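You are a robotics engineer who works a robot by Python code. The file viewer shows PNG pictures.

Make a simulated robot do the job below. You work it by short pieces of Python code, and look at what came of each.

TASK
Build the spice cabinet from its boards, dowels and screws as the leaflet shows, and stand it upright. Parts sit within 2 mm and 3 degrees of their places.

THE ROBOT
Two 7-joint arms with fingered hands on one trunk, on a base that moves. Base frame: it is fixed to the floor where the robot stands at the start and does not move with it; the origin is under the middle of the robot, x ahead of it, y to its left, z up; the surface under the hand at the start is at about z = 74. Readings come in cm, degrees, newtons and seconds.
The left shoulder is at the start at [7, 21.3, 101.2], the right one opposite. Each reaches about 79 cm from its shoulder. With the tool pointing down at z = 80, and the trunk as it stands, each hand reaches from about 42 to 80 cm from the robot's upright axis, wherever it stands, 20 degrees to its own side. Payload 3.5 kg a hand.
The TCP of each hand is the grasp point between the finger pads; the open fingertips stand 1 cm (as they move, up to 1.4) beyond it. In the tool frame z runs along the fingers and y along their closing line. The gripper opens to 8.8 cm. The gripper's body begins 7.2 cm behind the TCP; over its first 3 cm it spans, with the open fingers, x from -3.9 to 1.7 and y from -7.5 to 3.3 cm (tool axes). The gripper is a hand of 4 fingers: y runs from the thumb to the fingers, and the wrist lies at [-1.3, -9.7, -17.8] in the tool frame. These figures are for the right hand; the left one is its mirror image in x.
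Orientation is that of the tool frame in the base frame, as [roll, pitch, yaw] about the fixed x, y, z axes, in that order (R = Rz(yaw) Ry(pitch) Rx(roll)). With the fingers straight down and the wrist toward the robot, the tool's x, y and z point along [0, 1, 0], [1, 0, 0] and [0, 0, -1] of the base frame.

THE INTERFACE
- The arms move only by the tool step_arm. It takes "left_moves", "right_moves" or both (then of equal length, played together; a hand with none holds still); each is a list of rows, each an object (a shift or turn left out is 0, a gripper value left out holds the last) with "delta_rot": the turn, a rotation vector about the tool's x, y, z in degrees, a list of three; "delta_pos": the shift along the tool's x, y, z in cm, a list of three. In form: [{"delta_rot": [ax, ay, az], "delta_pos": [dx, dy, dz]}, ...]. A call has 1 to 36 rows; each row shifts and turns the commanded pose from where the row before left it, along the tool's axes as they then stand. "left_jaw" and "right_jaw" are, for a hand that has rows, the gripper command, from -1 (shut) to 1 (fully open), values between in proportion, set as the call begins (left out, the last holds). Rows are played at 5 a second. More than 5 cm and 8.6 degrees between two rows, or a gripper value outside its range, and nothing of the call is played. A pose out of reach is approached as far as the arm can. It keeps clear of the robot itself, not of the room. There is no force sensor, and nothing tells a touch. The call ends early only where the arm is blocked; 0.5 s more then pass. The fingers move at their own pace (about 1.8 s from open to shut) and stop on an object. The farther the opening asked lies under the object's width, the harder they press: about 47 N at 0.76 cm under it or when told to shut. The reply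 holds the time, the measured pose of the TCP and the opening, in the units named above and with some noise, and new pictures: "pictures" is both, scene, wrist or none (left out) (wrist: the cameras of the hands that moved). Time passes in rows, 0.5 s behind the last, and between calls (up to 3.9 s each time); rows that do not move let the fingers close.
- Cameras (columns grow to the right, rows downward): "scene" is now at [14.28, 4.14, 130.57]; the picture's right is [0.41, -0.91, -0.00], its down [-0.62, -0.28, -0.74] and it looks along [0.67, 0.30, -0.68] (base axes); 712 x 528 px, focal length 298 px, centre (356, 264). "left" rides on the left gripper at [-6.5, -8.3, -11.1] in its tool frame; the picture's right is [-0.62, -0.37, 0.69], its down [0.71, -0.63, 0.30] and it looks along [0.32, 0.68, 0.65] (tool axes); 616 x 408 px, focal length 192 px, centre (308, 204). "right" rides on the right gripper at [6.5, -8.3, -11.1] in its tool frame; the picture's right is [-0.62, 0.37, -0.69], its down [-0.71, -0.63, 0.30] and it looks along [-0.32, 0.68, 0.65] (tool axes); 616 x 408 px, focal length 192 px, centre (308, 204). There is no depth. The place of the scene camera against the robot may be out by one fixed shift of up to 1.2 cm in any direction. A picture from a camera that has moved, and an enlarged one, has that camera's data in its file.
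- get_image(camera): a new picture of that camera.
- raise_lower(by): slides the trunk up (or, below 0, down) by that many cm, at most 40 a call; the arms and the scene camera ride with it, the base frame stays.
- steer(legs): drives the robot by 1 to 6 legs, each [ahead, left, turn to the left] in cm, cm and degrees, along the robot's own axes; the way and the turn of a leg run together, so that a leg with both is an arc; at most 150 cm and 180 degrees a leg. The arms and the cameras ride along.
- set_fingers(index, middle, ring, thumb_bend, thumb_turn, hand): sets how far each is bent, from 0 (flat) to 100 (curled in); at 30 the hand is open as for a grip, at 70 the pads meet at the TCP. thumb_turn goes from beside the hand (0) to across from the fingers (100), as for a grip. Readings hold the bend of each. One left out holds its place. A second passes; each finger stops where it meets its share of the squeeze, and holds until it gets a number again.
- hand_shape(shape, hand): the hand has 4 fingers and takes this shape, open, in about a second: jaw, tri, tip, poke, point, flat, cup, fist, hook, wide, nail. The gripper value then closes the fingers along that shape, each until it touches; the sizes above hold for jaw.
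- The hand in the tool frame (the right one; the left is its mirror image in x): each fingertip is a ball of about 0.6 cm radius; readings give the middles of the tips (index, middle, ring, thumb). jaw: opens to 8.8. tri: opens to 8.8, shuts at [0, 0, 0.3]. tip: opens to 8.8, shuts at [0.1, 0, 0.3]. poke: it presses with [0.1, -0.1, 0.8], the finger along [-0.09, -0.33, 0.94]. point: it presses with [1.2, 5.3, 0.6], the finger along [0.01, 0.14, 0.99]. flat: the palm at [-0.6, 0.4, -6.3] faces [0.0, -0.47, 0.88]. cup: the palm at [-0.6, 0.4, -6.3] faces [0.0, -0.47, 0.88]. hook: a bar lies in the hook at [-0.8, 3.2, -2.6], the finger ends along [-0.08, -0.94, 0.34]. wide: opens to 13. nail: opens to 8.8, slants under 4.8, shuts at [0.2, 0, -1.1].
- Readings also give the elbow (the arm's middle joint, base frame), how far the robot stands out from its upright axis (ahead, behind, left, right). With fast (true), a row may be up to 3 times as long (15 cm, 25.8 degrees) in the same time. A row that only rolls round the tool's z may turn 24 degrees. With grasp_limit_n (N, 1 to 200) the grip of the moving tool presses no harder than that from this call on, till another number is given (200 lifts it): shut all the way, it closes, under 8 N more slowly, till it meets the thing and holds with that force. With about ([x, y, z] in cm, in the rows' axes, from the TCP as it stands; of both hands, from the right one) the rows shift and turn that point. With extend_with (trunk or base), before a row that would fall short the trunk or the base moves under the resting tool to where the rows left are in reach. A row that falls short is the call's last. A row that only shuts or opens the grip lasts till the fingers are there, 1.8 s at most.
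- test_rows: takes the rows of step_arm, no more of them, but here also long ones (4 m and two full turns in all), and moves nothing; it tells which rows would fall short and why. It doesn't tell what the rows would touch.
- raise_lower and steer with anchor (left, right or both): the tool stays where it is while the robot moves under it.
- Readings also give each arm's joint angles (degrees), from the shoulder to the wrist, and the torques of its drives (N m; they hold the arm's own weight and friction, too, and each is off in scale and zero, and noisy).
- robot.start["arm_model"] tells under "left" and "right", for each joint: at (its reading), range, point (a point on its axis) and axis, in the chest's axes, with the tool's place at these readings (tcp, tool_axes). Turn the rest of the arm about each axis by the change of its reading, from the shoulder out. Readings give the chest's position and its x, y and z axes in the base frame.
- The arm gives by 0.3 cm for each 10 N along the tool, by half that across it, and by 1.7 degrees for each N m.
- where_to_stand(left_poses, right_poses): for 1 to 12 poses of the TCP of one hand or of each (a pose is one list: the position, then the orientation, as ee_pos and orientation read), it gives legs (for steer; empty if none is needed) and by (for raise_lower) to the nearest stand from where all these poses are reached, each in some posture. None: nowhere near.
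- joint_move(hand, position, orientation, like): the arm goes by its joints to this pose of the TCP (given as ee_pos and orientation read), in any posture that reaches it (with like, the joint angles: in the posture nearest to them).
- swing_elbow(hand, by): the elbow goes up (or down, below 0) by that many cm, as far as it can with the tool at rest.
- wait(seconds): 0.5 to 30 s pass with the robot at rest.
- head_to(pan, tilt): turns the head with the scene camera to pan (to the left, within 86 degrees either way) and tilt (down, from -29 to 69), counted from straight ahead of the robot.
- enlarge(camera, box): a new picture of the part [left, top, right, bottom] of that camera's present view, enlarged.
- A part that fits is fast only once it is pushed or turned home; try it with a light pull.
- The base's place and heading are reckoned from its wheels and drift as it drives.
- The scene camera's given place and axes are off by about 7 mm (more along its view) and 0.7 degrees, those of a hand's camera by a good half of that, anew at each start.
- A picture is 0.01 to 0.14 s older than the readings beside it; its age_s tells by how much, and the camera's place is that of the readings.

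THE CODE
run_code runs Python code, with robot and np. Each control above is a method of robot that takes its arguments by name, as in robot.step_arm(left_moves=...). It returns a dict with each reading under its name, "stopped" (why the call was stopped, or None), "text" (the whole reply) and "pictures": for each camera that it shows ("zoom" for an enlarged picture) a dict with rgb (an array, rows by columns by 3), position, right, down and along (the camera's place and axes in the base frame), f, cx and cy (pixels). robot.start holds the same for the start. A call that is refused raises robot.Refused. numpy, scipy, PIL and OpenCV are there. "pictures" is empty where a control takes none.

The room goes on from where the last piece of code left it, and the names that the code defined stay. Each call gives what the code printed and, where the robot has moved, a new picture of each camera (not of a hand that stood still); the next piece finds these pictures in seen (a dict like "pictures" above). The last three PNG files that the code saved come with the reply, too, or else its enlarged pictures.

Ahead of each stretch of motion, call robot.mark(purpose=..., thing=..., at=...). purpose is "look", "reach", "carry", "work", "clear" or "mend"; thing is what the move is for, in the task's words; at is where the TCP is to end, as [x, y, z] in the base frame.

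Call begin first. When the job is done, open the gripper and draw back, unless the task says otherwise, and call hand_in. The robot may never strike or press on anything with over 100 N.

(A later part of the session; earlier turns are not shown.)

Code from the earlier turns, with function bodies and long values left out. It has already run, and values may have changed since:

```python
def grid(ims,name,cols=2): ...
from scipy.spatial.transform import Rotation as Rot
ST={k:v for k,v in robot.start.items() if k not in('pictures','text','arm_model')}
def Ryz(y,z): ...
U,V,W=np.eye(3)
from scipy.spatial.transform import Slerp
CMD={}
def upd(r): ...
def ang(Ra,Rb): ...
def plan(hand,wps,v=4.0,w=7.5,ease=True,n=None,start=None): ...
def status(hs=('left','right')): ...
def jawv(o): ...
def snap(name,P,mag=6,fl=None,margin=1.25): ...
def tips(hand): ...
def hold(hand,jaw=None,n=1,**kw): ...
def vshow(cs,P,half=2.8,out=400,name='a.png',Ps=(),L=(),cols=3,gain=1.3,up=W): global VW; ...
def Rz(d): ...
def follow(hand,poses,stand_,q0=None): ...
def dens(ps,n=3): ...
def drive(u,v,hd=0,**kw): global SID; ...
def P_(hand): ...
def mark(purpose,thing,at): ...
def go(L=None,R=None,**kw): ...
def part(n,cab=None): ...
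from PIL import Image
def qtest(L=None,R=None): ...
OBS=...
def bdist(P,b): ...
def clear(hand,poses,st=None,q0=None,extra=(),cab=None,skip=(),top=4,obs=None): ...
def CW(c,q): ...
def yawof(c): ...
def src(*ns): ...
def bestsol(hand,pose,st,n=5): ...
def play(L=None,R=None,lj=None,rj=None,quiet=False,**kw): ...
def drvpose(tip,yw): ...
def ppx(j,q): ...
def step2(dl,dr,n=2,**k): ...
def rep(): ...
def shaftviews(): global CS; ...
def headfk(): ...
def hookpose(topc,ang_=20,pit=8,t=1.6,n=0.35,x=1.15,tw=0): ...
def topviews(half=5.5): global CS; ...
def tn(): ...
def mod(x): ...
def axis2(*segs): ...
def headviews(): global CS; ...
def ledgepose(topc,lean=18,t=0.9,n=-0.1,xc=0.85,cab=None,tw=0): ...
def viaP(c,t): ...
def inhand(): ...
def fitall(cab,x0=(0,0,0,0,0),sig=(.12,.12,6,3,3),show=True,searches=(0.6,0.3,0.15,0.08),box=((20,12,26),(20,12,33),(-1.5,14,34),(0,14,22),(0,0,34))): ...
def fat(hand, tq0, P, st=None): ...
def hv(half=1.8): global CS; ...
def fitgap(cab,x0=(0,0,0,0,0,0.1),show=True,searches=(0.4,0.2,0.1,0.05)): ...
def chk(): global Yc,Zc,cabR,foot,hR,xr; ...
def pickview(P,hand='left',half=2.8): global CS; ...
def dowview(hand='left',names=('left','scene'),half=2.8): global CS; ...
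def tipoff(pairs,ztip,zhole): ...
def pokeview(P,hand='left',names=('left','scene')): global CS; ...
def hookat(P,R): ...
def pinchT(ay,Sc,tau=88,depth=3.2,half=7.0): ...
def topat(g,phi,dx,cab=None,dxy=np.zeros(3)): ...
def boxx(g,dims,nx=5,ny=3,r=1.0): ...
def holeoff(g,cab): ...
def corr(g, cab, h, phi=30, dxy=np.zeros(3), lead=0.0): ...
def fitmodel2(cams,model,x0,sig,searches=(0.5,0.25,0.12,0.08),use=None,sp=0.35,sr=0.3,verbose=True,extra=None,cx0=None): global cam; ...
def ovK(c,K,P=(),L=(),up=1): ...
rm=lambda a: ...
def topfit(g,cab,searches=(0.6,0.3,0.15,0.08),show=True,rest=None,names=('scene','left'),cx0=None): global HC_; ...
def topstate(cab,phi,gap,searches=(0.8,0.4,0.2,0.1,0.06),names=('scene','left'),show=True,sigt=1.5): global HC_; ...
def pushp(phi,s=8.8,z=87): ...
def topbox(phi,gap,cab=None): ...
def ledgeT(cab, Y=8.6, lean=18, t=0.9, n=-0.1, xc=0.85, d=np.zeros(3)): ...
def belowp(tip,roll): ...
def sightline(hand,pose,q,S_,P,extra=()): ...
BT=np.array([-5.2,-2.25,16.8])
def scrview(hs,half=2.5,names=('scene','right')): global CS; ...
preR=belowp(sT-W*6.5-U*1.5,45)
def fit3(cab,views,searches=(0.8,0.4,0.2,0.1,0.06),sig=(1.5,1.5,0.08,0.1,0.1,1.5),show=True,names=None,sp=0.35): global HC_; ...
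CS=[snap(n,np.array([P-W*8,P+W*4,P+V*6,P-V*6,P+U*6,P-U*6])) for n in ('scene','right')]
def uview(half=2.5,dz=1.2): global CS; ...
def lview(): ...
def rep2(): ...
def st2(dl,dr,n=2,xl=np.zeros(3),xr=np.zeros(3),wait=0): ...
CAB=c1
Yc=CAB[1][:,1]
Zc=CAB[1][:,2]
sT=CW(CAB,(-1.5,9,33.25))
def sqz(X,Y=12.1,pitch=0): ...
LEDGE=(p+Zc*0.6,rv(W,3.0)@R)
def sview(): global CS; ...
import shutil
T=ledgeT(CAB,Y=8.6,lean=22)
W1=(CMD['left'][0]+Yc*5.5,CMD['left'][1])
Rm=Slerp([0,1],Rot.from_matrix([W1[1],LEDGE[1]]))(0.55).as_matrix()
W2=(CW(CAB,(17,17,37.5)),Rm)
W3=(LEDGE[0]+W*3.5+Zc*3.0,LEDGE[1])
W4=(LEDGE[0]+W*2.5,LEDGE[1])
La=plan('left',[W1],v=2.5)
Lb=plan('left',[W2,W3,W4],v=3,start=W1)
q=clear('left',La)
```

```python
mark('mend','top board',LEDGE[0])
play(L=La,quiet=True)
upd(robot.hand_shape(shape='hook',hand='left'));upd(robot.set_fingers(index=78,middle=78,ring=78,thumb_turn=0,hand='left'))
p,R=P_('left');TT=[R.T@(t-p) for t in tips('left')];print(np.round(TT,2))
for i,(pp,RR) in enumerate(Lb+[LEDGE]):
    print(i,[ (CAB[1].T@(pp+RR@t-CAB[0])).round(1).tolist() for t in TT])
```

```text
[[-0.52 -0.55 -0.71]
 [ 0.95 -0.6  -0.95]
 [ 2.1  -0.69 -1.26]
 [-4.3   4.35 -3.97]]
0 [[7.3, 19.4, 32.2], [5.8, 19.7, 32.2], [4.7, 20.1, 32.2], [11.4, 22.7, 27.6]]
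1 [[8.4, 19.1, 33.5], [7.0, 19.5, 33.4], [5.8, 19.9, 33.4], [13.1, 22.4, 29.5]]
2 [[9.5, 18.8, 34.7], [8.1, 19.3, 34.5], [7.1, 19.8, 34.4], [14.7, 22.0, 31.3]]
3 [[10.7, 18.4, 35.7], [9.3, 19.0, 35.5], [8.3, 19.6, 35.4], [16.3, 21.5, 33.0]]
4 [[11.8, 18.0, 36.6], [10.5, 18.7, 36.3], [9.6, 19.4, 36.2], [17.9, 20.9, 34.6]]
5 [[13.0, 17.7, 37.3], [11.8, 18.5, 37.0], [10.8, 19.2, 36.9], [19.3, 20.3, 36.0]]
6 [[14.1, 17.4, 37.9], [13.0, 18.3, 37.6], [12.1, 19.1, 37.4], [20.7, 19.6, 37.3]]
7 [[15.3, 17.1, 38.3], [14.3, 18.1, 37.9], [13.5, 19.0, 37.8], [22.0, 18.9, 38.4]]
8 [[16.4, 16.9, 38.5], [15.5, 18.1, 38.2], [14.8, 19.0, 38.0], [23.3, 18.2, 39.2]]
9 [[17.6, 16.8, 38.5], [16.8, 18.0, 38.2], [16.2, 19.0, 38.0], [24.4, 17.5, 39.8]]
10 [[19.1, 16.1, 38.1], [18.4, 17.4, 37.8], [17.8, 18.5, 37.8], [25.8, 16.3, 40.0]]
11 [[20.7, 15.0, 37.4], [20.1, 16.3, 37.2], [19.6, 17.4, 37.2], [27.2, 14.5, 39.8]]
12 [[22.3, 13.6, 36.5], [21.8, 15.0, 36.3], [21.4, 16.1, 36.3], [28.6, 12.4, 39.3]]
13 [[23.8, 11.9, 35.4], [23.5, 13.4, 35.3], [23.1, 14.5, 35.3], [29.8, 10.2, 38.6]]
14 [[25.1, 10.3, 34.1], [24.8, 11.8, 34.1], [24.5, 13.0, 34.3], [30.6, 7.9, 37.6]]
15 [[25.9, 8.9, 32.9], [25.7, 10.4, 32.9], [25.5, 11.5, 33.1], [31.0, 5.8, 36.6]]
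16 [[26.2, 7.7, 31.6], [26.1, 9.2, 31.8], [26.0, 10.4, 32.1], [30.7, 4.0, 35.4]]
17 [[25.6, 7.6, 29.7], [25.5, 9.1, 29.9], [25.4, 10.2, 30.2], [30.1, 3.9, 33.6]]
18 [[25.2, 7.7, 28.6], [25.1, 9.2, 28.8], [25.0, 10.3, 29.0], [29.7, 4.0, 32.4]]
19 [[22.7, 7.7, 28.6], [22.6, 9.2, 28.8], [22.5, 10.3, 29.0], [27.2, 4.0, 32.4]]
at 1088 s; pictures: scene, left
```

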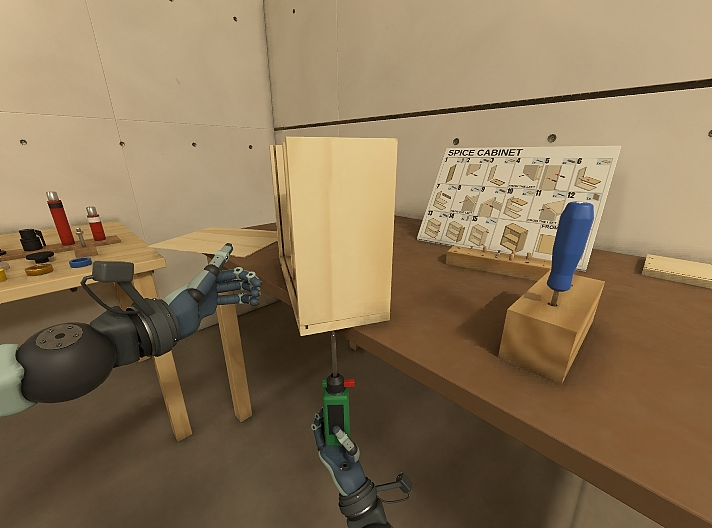

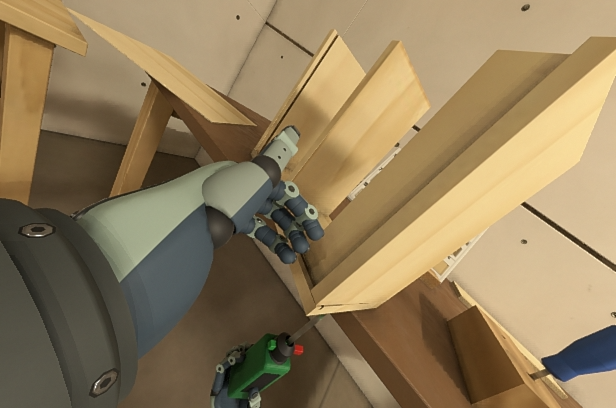

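```python
W2=(CW(CAB,(18,17.5,38)),Rm)
W3=(LEDGE[0]+W*5+Zc*6.5+Yc*1.5,LEDGE[1]);W3b=(LEDGE[0]+W*4.7+Zc*2.5,LEDGE[1]);W4=(LEDGE[0]+W*1.6+Zc*0.2,LEDGE[1])
Lb=plan('left',[W2,W3,W3b,W4],v=3)
for i,(pp,RR) in enumerate(Lb):
    Q=np.array([pp+RR@t for t in TT]);print(i,round(float(min(bdist(Q,part('top',CAB)).min(),bdist(Q,part('rail',CAB)).min())-0.6),1),end='; ')
go(L=Lb,quiet=True);status();tqL=np.array(ST['left_joint torques']);lview();rep2()
```

```text
0 5.0; 1 4.8; 2 4.7; 3 4.6; 4 4.8; 5 4.9; 6 5.1; 7 5.3; 8 5.4; 9 5.4; 10 5.1; 11 4.5; 12 3.7; 13 3.0; 14 2.4; 15 2.4; 16 2.3; 17 1.8; 18 1.6; 19 0.4; 20 0.3; left at [ 53.99  12.54 100.26] dev [ 0.86 -0.23 -0.29] rot [0.2 0.4 0.6] open 6.16 q [153, -7, 52, 72, 63, 60, -6]
right at [52.47  9.22 55.96] dev [ 0.39 -0.06 -0.29] rot [-0.2  0.4 -0.1] open 2.03 q [36, 7, 115, 75, -46, -28, 57]
zR 55.96 (+2.21, cmd 56.25) zL 100.26 FR [ 1.1  2.1 -0.4] MzR 0.18 FL [0. 0. 0.] t 1093.5
at 1094 s; pictures: scene, left, b.png
```

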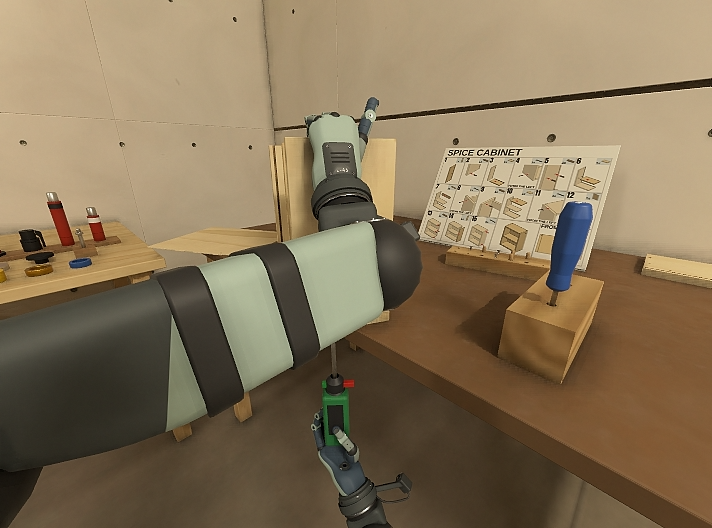

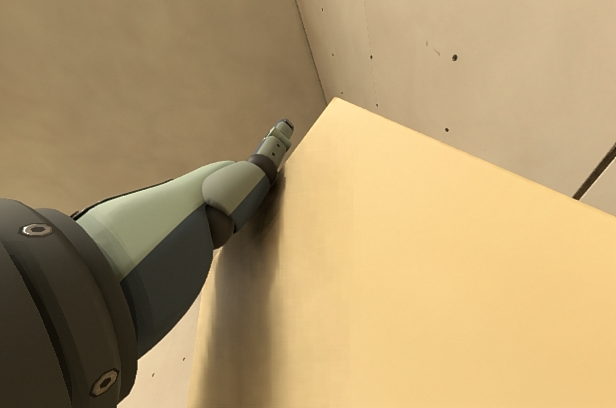

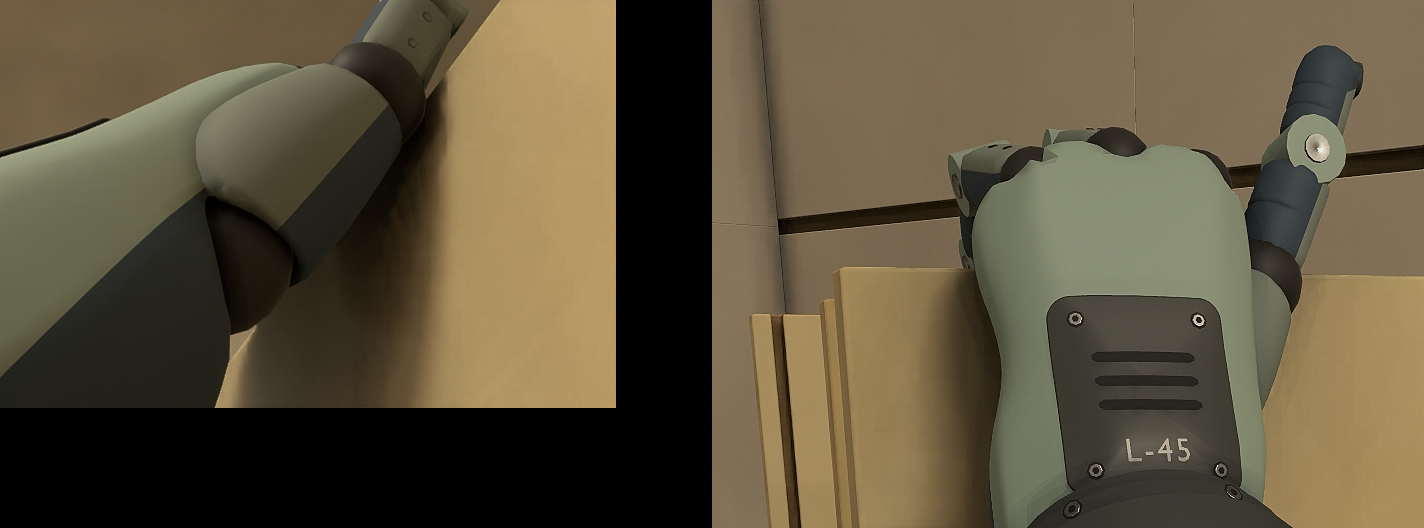

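```python
ptop=CW(CAB,(25,8.6,33.25))
st2(-0.8,0,n=1);st2(-0.7,0,n=1);print(tips('left').round(1) if hasattr(tips('left'),'round') else tips('left'));uview(half=2.0,dz=0.6)
```

```text
zR 55.98 (+2.23, cmd 56.25) zL 99.56 FR [ 0.7  2.4 -0.1] MzR 0.02 FL [ 0.8 -1.1  2.8] t 1094.2
zR 55.96 (+2.21, cmd 56.25) zL 99.09 FR [1.3 2.8 0.1] MzR 0.21 FL [ 3.2  0.6 12.7] t 1094.9
[[ 53.6  11.8  98.5]
 [ 52.5  12.1  98.3]
 [ 51.3  12.5  98.3]
 [ 55.2   6.  103.2]]
hole px [330.01 243.6 ]
at 1095 s; pictures: scene, left, a.png
```

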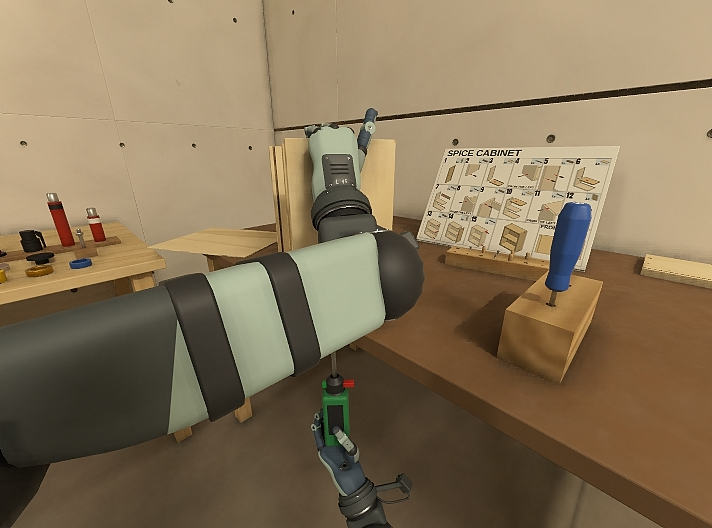

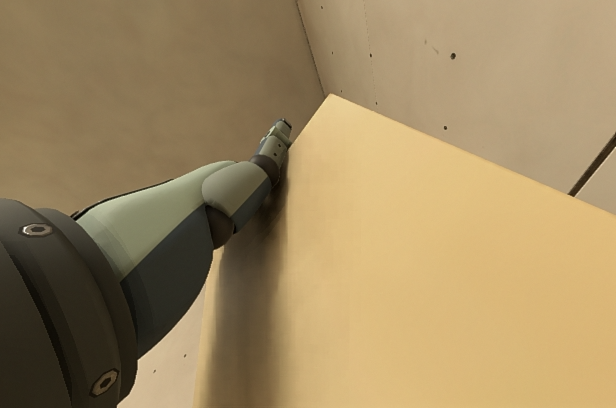

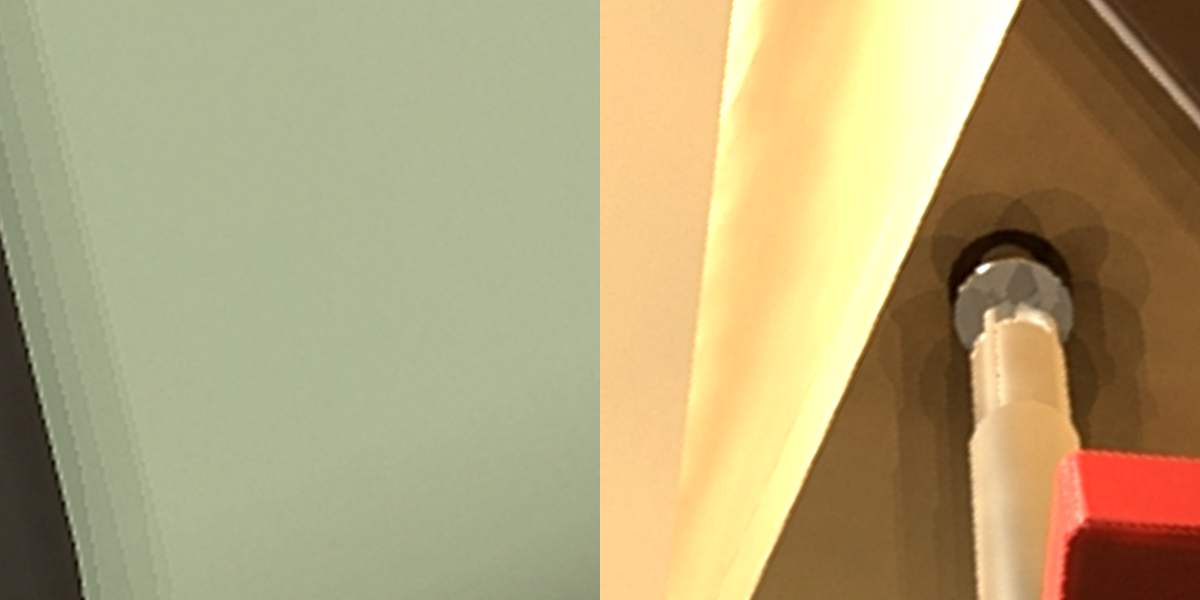

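```python
def rview(half=1.4,dz=0.3,gain=1.3):
    global CS
    P=sT-W*dz;CS=[snap('right',np.array([P-W*(half+.5),P+W*half,P+V*half,P-V*half,P+U*half,P-U*half]))];vshow(CS,P,half=half,out=600,gain=gain,cols=1)
mark('work','screw into the top board',P_('right')[0])
st2(-0.85,0,n=2,xl=-Zc*0.1);rview();print('FL along Zc',fat('left',tqL,ptop)[0]@Zc)
```

```text
zR 55.99 (+2.24, cmd 56.25) zL 98.94 FR [ 1.4  2.7 -0.3] MzR 0.24 FL [ 4.7  0.9 30.5] t 1095.8
FL along Zc -2.923763862261266
at 1096 s; pictures: scene, left, a.png
```

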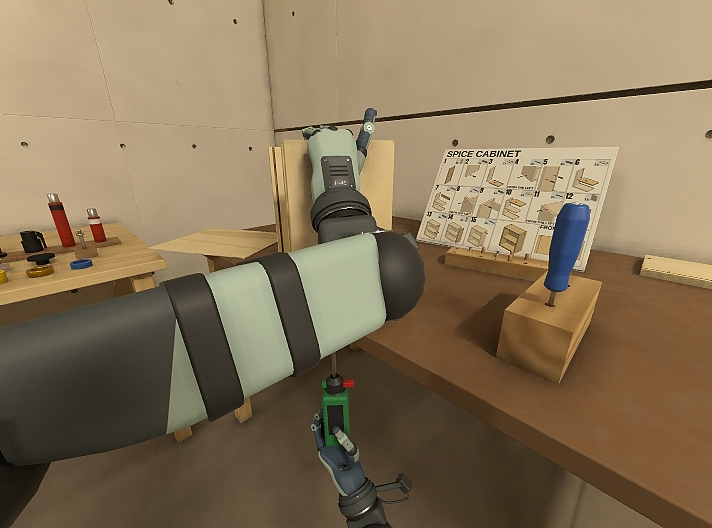

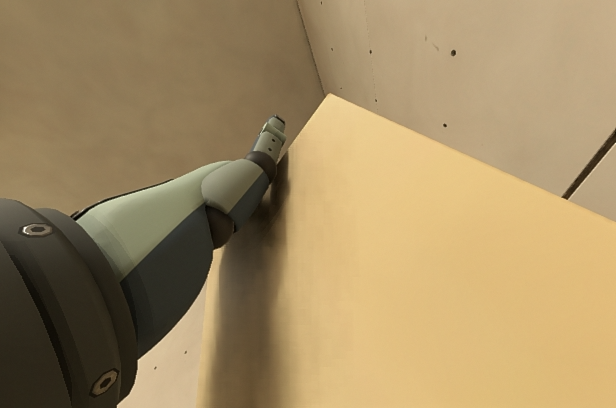

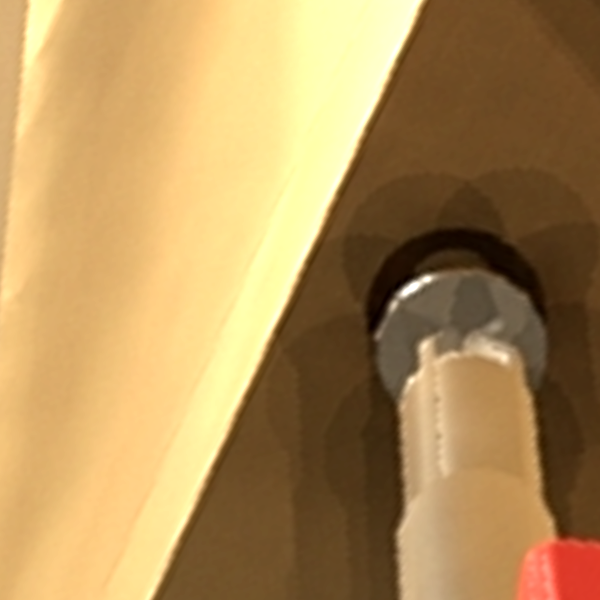

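```python
st2(-0.5,1.1,n=3,xl=-Zc*0.25);rview();print('FL along Zc',fat('left',tqL,ptop)[0]@Zc)
```

```text
zR 56.27 (+2.52, cmd 57.35) zL 98.85 FR [  2.7   1.8 -21.3] MzR 0.01 FL [ 7.3 -0.  41.6] t 1096.9
FL along Zc -3.3266501877210652
at 1097 s; pictures: scene, a.png
```

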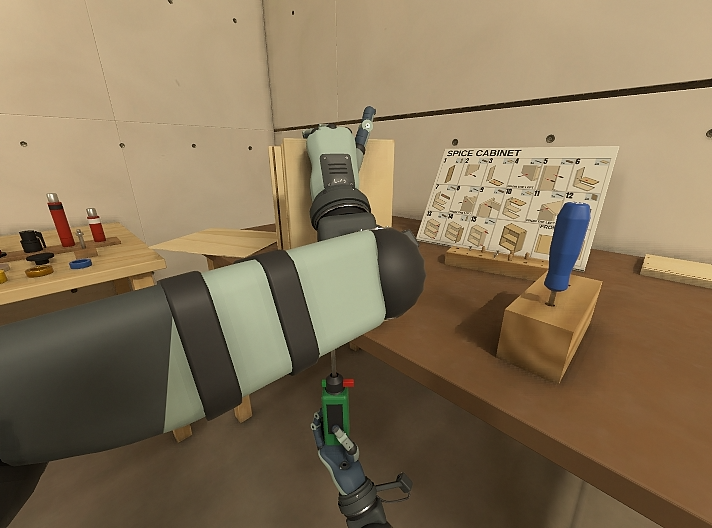

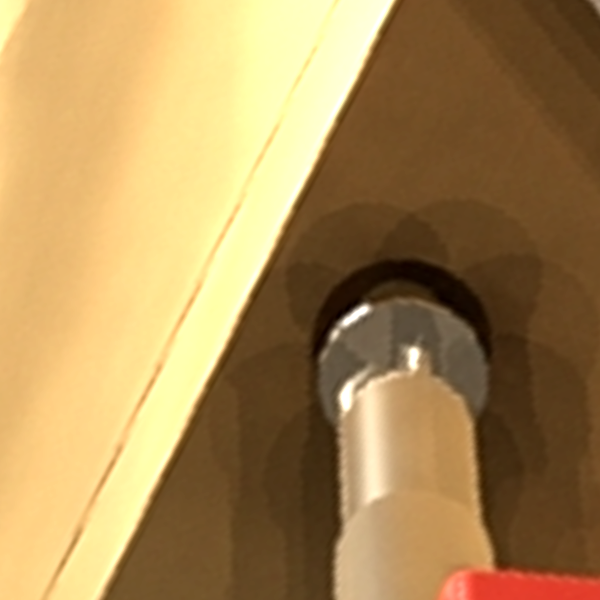

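```python
st2(-0.3,0.55,n=2,xl=-Zc*0.25);rview();print('FL along Zc',fat('left',tqL,ptop)[0]@Zc)
```

```text
zR 56.58 (+2.83, cmd 57.90) zL 99.02 FR [  2.6   2.1 -27.8] MzR -0.52 FL [ 4.7 -0.2 50.3] t 1102.1
FL along Zc -1.9698760122082275
at 1102 s; pictures: scene, right, a.png
```

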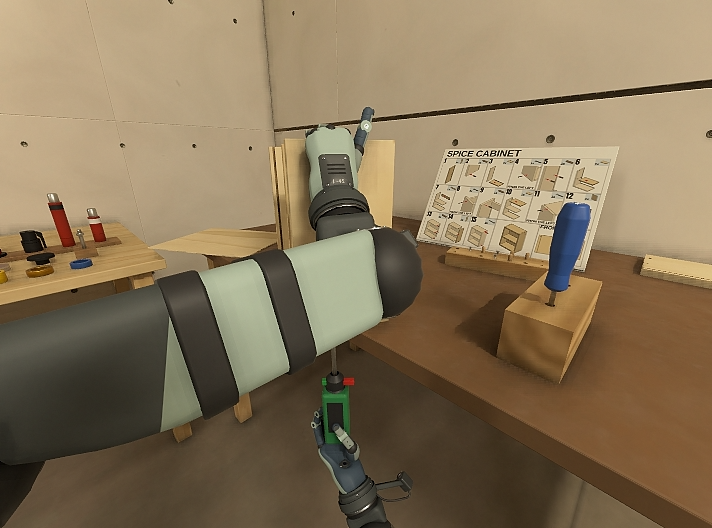

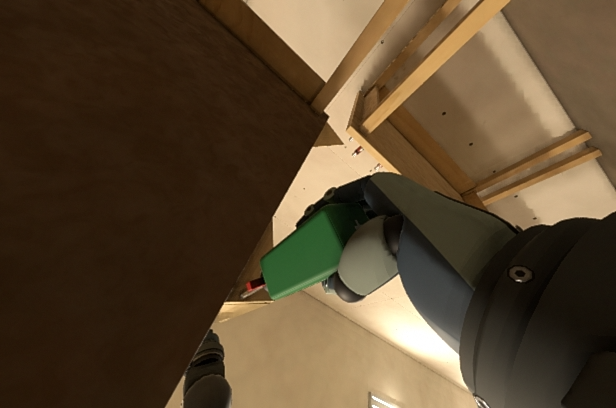

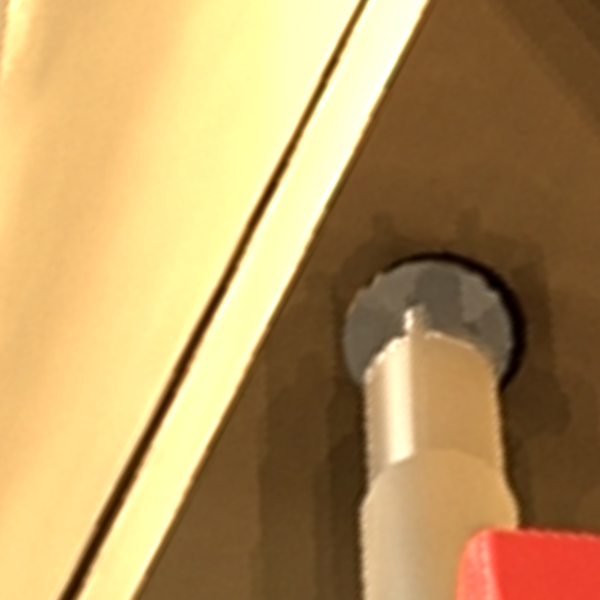

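```python
st2(0.05,0.35,n=2,xl=-Zc*0.3,wait=1);rview();print('FL along Zc',fat('left',tqL,ptop)[0]@Zc)
```

```text
zR 56.76 (+3.01, cmd 58.25) zL 98.96 FR [  3.5  -0.1 -32.5] MzR -0.37 FL [ 1.3 -3.6 47.2] t 1104.2
FL along Zc 2.6356397855671734
at 1104 s; pictures: scene, a.png
```

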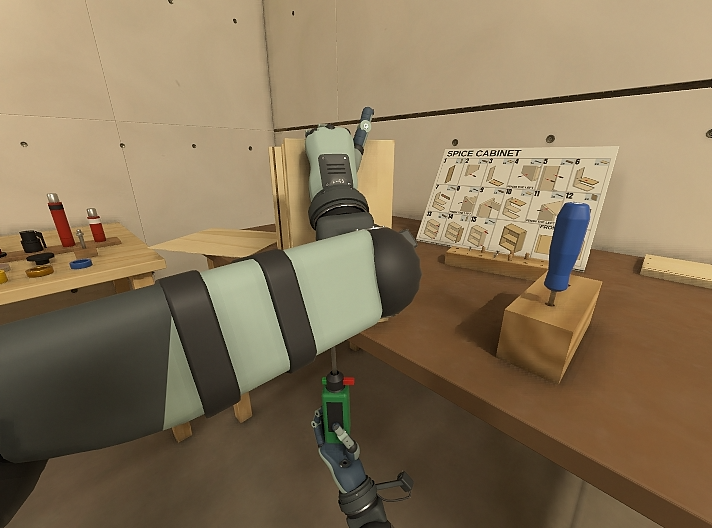

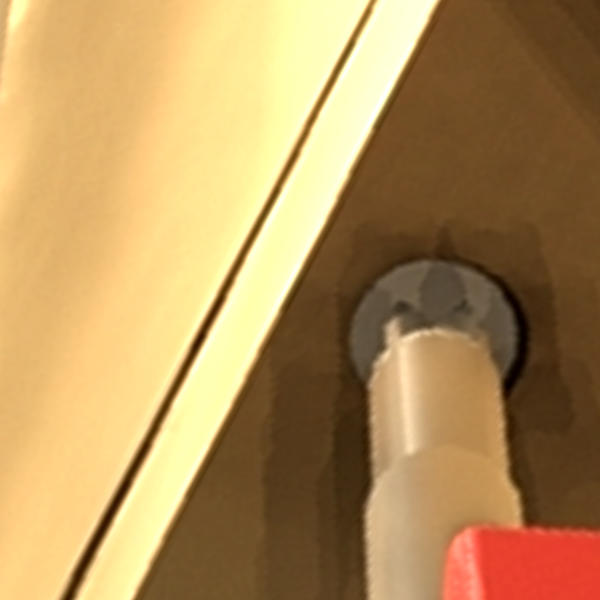

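```python
rview(half=0.9,dz=0.0,gain=2);a1=np.array(Image.open('a.png'))
st2(-0.1,0.2,n=1,wait=3);rview(half=0.9,dz=0.0,gain=2);a2=np.array(Image.open('a.png'))
grid([a1,a2],'a.png',2)
```

```text
zR 56.78 (+3.03, cmd 58.45) zL 98.92 FR [  2.9  -0.3 -34.5] MzR -0.90 FL [ 0.3 -4.1 47.5] t 1105.5
at 1105 s; pictures: scene, a.png
```

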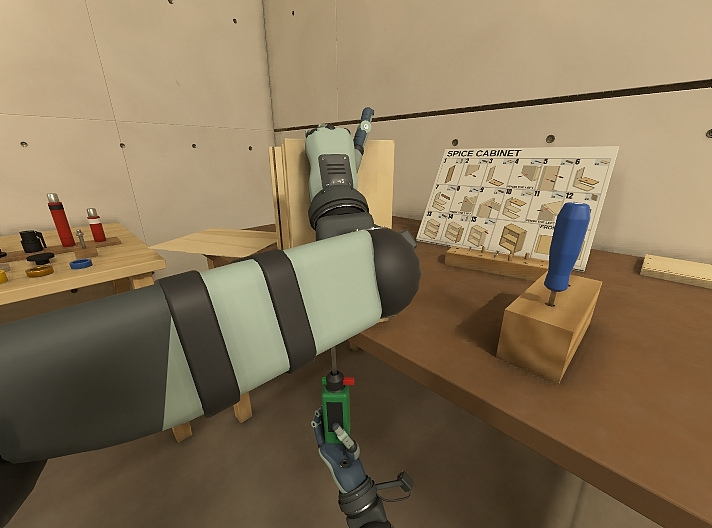

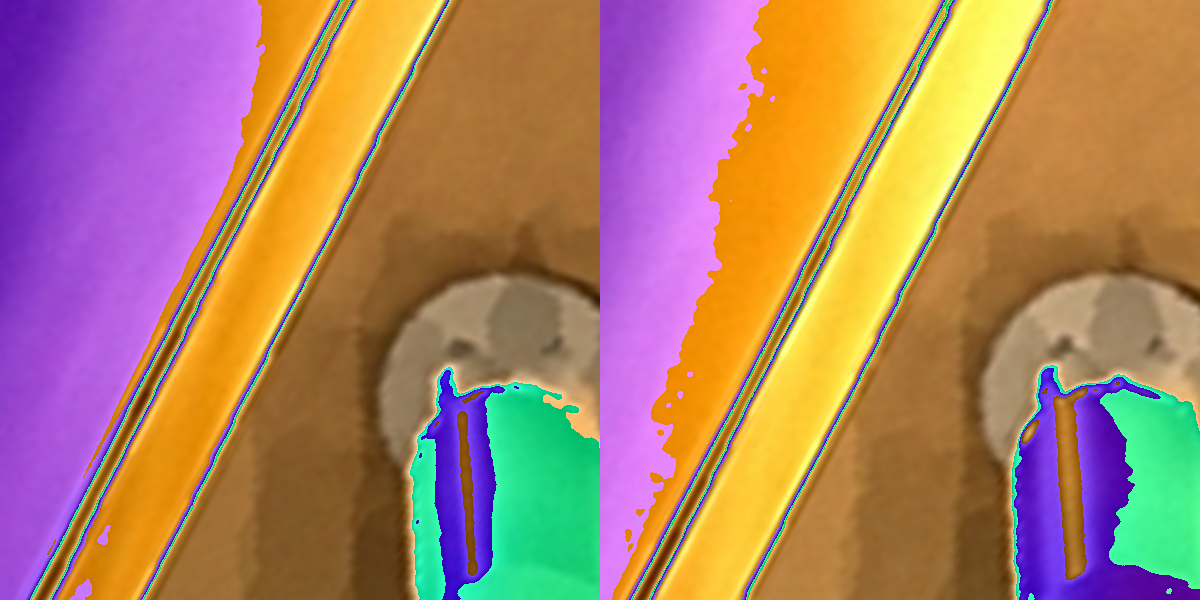

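```python
mark('clear','screw into the top board',P_('right')[0]-W*4)
L=plan('left',[CMD['left'][0]+W*1.9+Zc*0.9],n=4,ease=False);R=plan('right',[CMD['right'][0]-W*2.4],n=3,ease=False);R+=plan('right',[R[-1][0]-W*2.2],n=2,ease=False,start=R[-1])
play(L=L+L[-1:],R=R,quiet=True);rep2();rview(half=1.6,dz=0.2,gain=1.6)
```

```text
zR 53.68 (+-0.07, cmd 53.85) zL 99.26 FR [0.7 0.3 0.9] MzR 0.46 FL [0.4 2.6 9.8] t 1107.0
at 1107 s; pictures: scene, right, left, a.png
```

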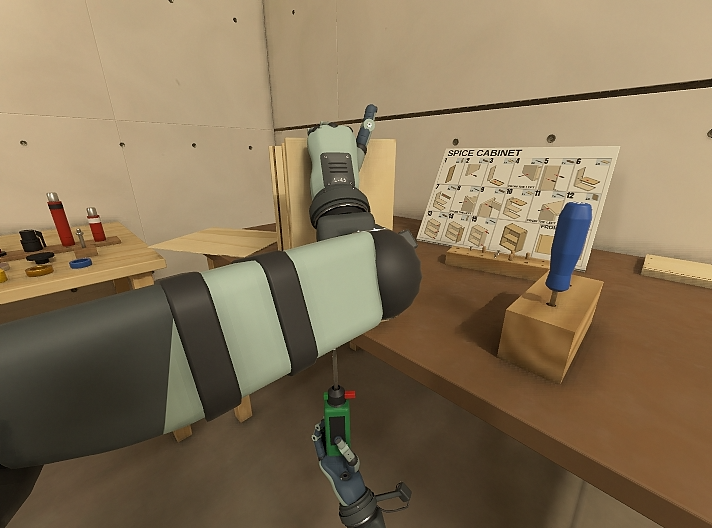

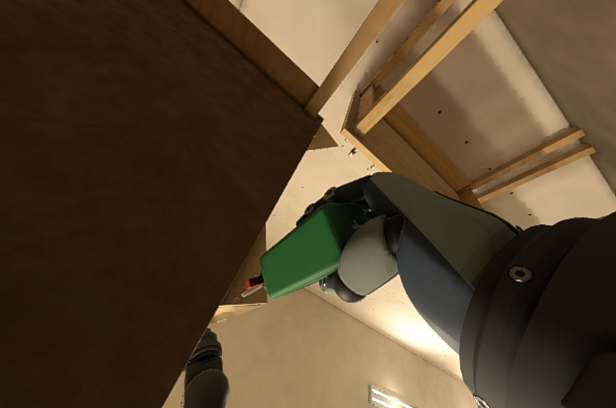

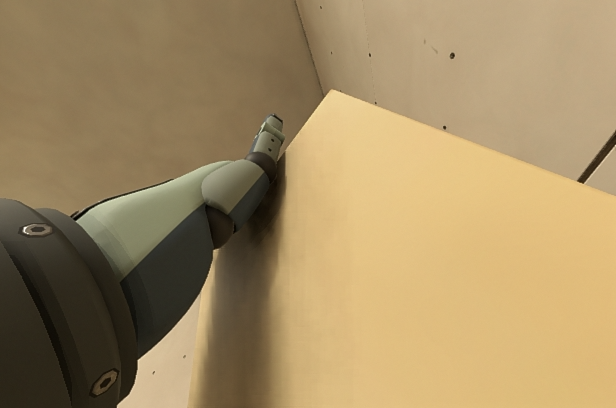

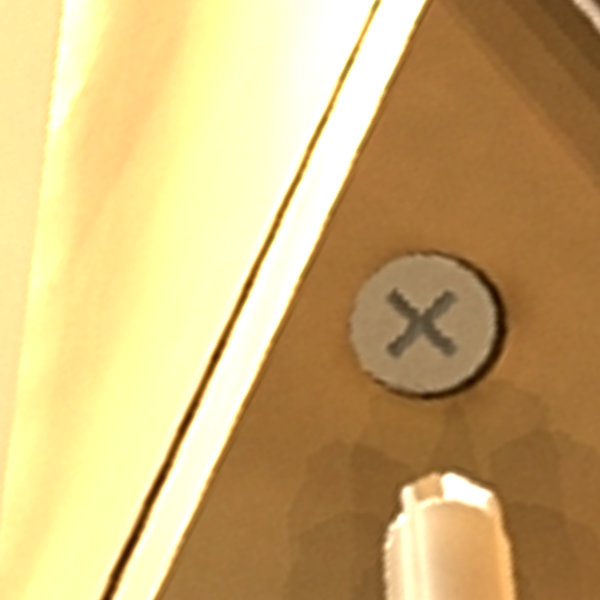

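```python
def cabturn(cab,C,deg):
    Q=Rz(deg);C=np.array([C[0],C[1],0.]);return (C+Q@(cab[0]-C),Q@cab[1])
def pushT(cab,pitch=30,X=6,Y=7,dz=0):
    a=np.radians(pitch);Zc_,Yc_=cab[1][:,2],cab[1][:,1]
    R=Ryz(Yc_,-Zc_*np.cos(a)-W*np.sin(a));return (CW(cab,(X,Y,34+0.85+dz)),R)
CC=CW(CAB,(0,7-15.6,12))[:2];print(CC)
CABf=cabturn(CAB,CC,-63);print(CABf[0],yawof(CABf))
for st in [(16,-26,35,104.5),(14,-24,45,104.5),(10,-22,45,104.5),(14,-28,55,104.5),(8,-16,35,104.5)]:
    for pt in (15,40):
        ps=[pushT(CAB,pt,dz=4)]+[pushT(cabturn(CAB,CC,-d),pt) for d in (0,15,30,45,63)]
        print(st,pt,follow('left',dens(ps,2),st))
    print('   put back',[(yw,bestsol('right',drvpose((73.9,-14.5,75),yw),st),) for yw in (5,20)])
```

```text
[75.41 19.5 ]
[87.41 28.1  75.67] -90.00383710892092
(16, -26, 35, 104.5) 15 None
(16, -26, 35, 104.5) 40 None
   put back [(5, (26, [140, 31, 42, 113, 58, 13, 16])), (20, (30, [136, 44, 50, 114, 54, 15, -7]))]
(14, -24, 45, 104.5) 15 None
(14, -24, 45, 104.5) 40 None
   put back [(5, (18, [149, 51, 35, 120, 66, 18, 10])), (20, (17, [142, 68, 51, 119, 67, 18, -16]))]
(10, -22, 45, 104.5) 15 None
(10, -22, 45, 104.5) 40 None
   put back [(5, (18, [147, 59, 38, 112, 66, 19, -3])), (20, (21, [149, 1, -38, 114, -28, 6, 10]))]
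(14, -28, 55, 104.5) 15 None
(14, -28, 55, 104.5) 40 None
   put back [(5, (16, [154, -6, -33, 125, -7, 9, 35])), (20, (8, [137, -15, -62, 124, -50, 14, 21]))]
(8, -16, 35, 104.5) 15 None
(8, -16, 35, 104.5) 40 None
   put back [(5, (27, [139, 55, 43, 105, 57, 15, -13])), (20, (31, [135, 64, 50, 104, 53, 9, -35]))]
at 1107 s; pictures: none, as the robot has not moved
```

```python
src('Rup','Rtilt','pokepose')
def pokeT(cab,yw,pitch=35,X=4.5,Y=7.3,dz=0,roll=0):
    a=np.radians(pitch);f=np.array([np.cos(np.radians(yw)),np.sin(np.radians(yw)),0]);z=f*np.cos(a)-W*np.sin(a);R=Ryz(W,z)@Rz(roll)
    return (CW(cab,(X,Y,34.6+dz))-R@np.array([0,0,0.25]),R)
for st in [(16,-26,35,104.5),(14,-24,45,104.5),(10,-22,45,104.5),(8,-16,35,104.5),(10,-30,45,104.5)]:
    for y0,y1 in ((45,5),(35,0)):
      for roll in (0,-30,30):
        ps=[pokeT(CAB,y0,dz=4,roll=roll)]+[pokeT(cabturn(CAB,CC,-d),y0+(y1-y0)*d/63,roll=roll) for d in (0,15,30,45,63)]
        print(st,y0,roll,follow('left',dens(ps,2),st))
```

```text
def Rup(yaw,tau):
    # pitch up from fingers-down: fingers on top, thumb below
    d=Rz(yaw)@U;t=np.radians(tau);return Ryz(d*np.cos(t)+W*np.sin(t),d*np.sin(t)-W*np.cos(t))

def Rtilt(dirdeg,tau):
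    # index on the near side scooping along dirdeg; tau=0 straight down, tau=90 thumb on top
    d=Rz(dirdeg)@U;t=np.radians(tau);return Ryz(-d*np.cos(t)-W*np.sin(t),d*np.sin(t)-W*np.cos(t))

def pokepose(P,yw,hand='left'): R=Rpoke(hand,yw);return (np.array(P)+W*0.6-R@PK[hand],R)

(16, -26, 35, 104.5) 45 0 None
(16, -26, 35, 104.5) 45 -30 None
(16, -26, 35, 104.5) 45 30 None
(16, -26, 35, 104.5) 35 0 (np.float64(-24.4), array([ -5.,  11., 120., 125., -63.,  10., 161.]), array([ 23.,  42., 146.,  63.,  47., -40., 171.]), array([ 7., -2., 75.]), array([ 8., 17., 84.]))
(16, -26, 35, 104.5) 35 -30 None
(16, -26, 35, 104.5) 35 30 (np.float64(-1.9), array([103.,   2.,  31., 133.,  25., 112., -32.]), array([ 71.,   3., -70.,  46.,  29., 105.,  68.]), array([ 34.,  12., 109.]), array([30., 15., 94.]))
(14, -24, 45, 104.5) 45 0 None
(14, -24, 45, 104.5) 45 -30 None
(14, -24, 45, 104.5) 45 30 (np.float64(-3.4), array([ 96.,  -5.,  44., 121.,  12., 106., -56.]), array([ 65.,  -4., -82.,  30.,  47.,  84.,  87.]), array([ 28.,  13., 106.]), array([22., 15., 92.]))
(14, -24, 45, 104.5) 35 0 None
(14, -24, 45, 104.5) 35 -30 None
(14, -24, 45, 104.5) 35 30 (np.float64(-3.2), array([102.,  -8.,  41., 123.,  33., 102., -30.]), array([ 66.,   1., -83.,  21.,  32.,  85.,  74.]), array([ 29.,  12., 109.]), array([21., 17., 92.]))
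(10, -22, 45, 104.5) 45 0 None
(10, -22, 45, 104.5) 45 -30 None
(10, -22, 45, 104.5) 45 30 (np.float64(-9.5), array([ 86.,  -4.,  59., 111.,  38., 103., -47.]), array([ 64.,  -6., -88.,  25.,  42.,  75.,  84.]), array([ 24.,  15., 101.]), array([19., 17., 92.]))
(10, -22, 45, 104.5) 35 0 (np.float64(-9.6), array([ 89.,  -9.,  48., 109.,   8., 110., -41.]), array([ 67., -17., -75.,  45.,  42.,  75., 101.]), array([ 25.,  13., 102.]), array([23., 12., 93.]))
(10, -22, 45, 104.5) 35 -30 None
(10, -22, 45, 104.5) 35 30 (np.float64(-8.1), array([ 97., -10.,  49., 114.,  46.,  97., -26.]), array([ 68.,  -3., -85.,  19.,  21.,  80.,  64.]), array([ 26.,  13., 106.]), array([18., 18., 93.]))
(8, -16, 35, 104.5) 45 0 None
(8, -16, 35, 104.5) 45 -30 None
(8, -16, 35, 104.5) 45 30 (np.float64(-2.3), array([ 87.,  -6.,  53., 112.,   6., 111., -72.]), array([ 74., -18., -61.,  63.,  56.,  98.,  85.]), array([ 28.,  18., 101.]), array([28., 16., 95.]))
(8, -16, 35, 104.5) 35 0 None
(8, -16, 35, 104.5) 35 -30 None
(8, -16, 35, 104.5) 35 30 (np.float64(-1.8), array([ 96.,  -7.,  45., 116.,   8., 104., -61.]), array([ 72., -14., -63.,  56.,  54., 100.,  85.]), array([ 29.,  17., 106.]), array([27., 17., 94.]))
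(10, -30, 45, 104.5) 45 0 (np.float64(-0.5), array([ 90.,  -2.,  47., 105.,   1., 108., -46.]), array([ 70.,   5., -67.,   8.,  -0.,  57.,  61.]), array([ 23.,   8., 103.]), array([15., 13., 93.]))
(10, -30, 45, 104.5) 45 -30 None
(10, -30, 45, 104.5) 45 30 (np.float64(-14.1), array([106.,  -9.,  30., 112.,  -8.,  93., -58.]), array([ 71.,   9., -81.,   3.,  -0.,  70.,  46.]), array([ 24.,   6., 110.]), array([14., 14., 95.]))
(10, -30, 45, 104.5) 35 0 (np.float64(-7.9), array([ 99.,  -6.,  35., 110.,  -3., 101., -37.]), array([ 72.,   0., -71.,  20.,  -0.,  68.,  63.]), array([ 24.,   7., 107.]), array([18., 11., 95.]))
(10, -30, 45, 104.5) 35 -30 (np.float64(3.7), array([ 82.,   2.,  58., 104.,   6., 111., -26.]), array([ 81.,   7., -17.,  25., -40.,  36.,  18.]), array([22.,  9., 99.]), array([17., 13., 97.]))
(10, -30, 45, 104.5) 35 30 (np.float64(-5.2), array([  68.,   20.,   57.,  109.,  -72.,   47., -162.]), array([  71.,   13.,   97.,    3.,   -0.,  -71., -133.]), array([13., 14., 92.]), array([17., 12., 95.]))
at 1107 s; pictures: none, as the robot has not moved
```

```python
def pokeT(cab,yw,pitch=55,X=5.5,Y=7.3,dz=0,roll=0):
    a=np.radians(pitch);f=np.array([np.cos(np.radians(yw)),np.sin(np.radians(yw)),0]);z=f*np.cos(a)-W*np.sin(a);R=Ryz(W,z)@Rz(roll)
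    return (CW(cab,(X,Y,34.6+dz))-R@np.array([0.9,5,0.3]),R)
for st in [(16,-26,35,104.5),(14,-24,45,104.5),(12,-28,45,104.5),(8,-16,35,104.5),(12,-22,35,104.5)]:
    for y0,y1,pt in ((45,5,55),(35,-5,55),(40,0,65)):
        ps=[pokeT(CAB,y0,pt,dz=4)]+[pokeT(cabturn(CAB,CC,-d),y0+(y1-y0)*d/63,pt) for d in (0,15,30,45,63)]
        print(st,y0,pt,follow('left',dens(ps,2),st))
```

```text
(16, -26, 35, 104.5) 45 55 None
(16, -26, 35, 104.5) 35 55 None
(16, -26, 35, 104.5) 40 65 None
(14, -24, 45, 104.5) 45 55 None
(14, -24, 45, 104.5) 35 55 (np.float64(-9.9), array([ 86.,   3.,  52., 126., -13., 107., -66.]), array([ 63., -15., -92.,  58.,  50.,  89., 122.]), array([ 25.,  16., 101.]), array([26., 11., 92.]))
(14, -24, 45, 104.5) 40 65 (np.float64(6.0), array([ 66.,  11.,  78., 125.,  -4., 109., -84.]), array([ 87.,  45.,  70.,  74.,   7., -15., -94.]), array([21., 17., 92.]), array([  7.,  25., 103.]))
(12, -28, 45, 104.5) 45 55 (np.float64(6.2), array([ 83.,   3.,  55., 117., -24., 109., -77.]), array([ 94.,  24.,  14.,  53., -47.,  -1., -49.]), array([ 23.,  12., 100.]), array([ 13.,  19., 104.]))
(12, -28, 45, 104.5) 35 55 (np.float64(16.8), array([ 89.,   9.,  51., 123., -16.,  98., -69.]), array([ 79.,  25.,  39.,  29., -46., -31., -54.]), array([ 21.,  14., 102.]), array([13., 18., 97.]))
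(12, -28, 45, 104.5) 40 65 (np.float64(14.2), array([ 59.,  17.,  92., 122.,  13., 101., -81.]), array([ 86.,  37.,  68.,  56.,   4., -25., -91.]), array([16., 14., 90.]), array([  9.,  21., 102.]))
(8, -16, 35, 104.5) 45 55 None
(8, -16, 35, 104.5) 35 55 (np.float64(-19.3), array([-10., -22., 116., 110., -71.,  15., 139.]), array([ 25.,  38., 146.,  85.,  45.,  -8., 171.]), array([ 7., -8., 78.]), array([ 2., 26., 84.]))
(8, -16, 35, 104.5) 40 65 None
(12, -22, 35, 104.5) 45 55 None
(12, -22, 35, 104.5) 35 55 None
(12, -22, 35, 104.5) 40 65 None
at 1107 s; pictures: none, as the robot has not moved
```

```python
def pokeT(cab,yw,pitch=55,X=5.5,Y=7.3,dz=0,roll=0,hand='left'):
    a=np.radians(pitch);f=np.array([np.cos(np.radians(yw)),np.sin(np.radians(yw)),0]);z=f*np.cos(a)-W*np.sin(a);R=Ryz(W,z)@Rz(roll)
    return (CW(cab,(X,Y,34.6+dz))-R@np.array([0.9 if hand=='left' else -0.9,5,0.3]),R)
for hd,sts,ys in (('left',[(8,-26,40,104.5),(6,-20,35,104.5),(3,-14,25,104.5),(0,-5,15,104.5),(0,5,10,104.5)],((35,-5,58),(30,0,62))),('right',[(0,0,35,104.5),(-3,10,25,104.5),(-3,20,22,104.5),(-3,30,15,104.5),(0,30,22,104.5)],((50,25,58),(40,25,62)))):
  for st in sts:
    for y0,y1,pt in ys:
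        ps=[pokeT(CAB,y0,pt,dz=3,hand=hd)]+[pokeT(cabturn(CAB,CC,-d),y0+(y1-y0)*d/63,pt,hand=hd) for d in (0,15,30,45,63)]
        f=follow(hd,dens(ps,2),st);print(hd,st,y0,pt,f and (f[0],f[1].astype(int).tolist(),f[2].astype(int).tolist()))
```

```text
left (8, -26, 40, 104.5) 35 58 (np.float64(17.9), [83, 11, 57, 117, -31, 97, -89], [87, 34, 46, 49, -27, -27, -71])
left (8, -26, 40, 104.5) 30 62 (np.float64(22.6), [78, 18, 63, 120, -36, 90, -104], [86, 40, 66, 60, -2, -20, -88])
left (6, -20, 35, 104.5) 35 58 (np.float64(9.1), [80, 5, 61, 114, -27, 106, -87], [101, 34, 20, 70, -39, -5, -62])
left (6, -20, 35, 104.5) 30 62 (np.float64(15.9), [70, 14, 77, 118, -6, 99, -85], [93, 48, 57, 79, -6, -5, -84])
left (3, -14, 25, 104.5) 35 58 None
left (3, -14, 25, 104.5) 30 62 (np.float64(6.4), [74, 9, 70, 114, -23, 109, -90], [97, 59, 52, 95, -6, 9, -85])
left (0, -5, 15, 104.5) 35 58 None
left (0, -5, 15, 104.5) 30 62 None
left (0, 5, 10, 104.5) 35 58 None
left (0, 5, 10, 104.5) 30 62 None
right (0, 0, 35, 104.5) 50 58 None
right (0, 0, 35, 104.5) 40 62 None
right (-3, 10, 25, 104.5) 50 58 (np.float64(-1.3), [55, 99, 79, 133, -20, 8, -113], [68, 19, 78, 101, -33, 81, -111])
right (-3, 10, 25, 104.5) 40 62 (np.float64(-1.2), [136, 61, -26, 139, -58, 28, -109], [62, 21, 91, 102, -19, 81, -109])
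right (-3, 20, 22, 104.5) 50 58 (np.float64(3.3), [142, 59, -46, 121, -67, -4, -99], [76, 30, 61, 116, -52, 79, -118])
right (-3, 20, 22, 104.5) 40 62 (np.float64(-0.3), [143, 55, -48, 131, -67, 10, -101], [63, 35, 83, 118, -29, 79, -115])
right (-3, 30, 15, 104.5) 50 58 (np.float64(6.4), [142, 63, -44, 103, -66, -18, -88], [88, 38, 46, 125, -45, 70, -105])
right (-3, 30, 15, 104.5) 40 62 (np.float64(3.5), [143, 55, -49, 115, -66, -4, -89], [91, 42, 59, 126, 1, 70, -70])
right (0, 30, 22, 104.5) 50 58 (np.float64(-3.5), [93, 126, 61, 114, 11, -33, -121], [32, 41, 99, 134, -82, 59, -171])
right (0, 30, 22, 104.5) 40 62 (np.float64(-5.1), [88, 130, 63, 124, 8, -18, -116], [37, 40, 96, 135, -83, 67, -171])
at 1107 s; pictures: none, as the robot has not moved
```

```python
mark('clear','cabinet',preR[0])
p,R=CMD['left'];L=plan('left',[p+W*3.5+Zc*1.0,p+W*5+Zc*5,p+W*4.5+Zc*8.5],v=2.5)
for i,(pp,RR) in enumerate(L):
    Q=np.array([pp+RR@t for t in TT]);print(i,round(float(min(bdist(Q,part('top',CAB)).min(),bdist(Q,part('rail',CAB)).min())-0.6),1),end='; ')
Rr=plan('right',[(CMD['right'][0]+np.array([-1.5,-0.5,-3.2]),None)],n=len(L))
go(L=L,R=Rr,quiet=True);status()
drive(3,-43,45)
p,R=P_('right');print('bit',p+R@BT)
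```

```text
0 0.3; 1 0.7; 2 1.6; 3 2.1; 4 2.5; 5 3.1; 6 3.5; left at [ 50.12   4.89 103.54] dev [ 0.84 -0.31 -0.21] rot [0.4 0.3 0.7] open 6.6 q [162, -8, 61, 77, 78, 55, -1]
right at [50.94  8.57 50.29] dev [ 0.35 -0.21 -0.36] rot [ 0.2  0.3 -0.2] open 2.05 q [31, 2, 116, 64, -50, -39, 60]
stand [  3.46 -43.25  45.11  64.53] None
bit [38.14 -2.48 68.09]
at 1111 s; pictures: scene, right, left
```

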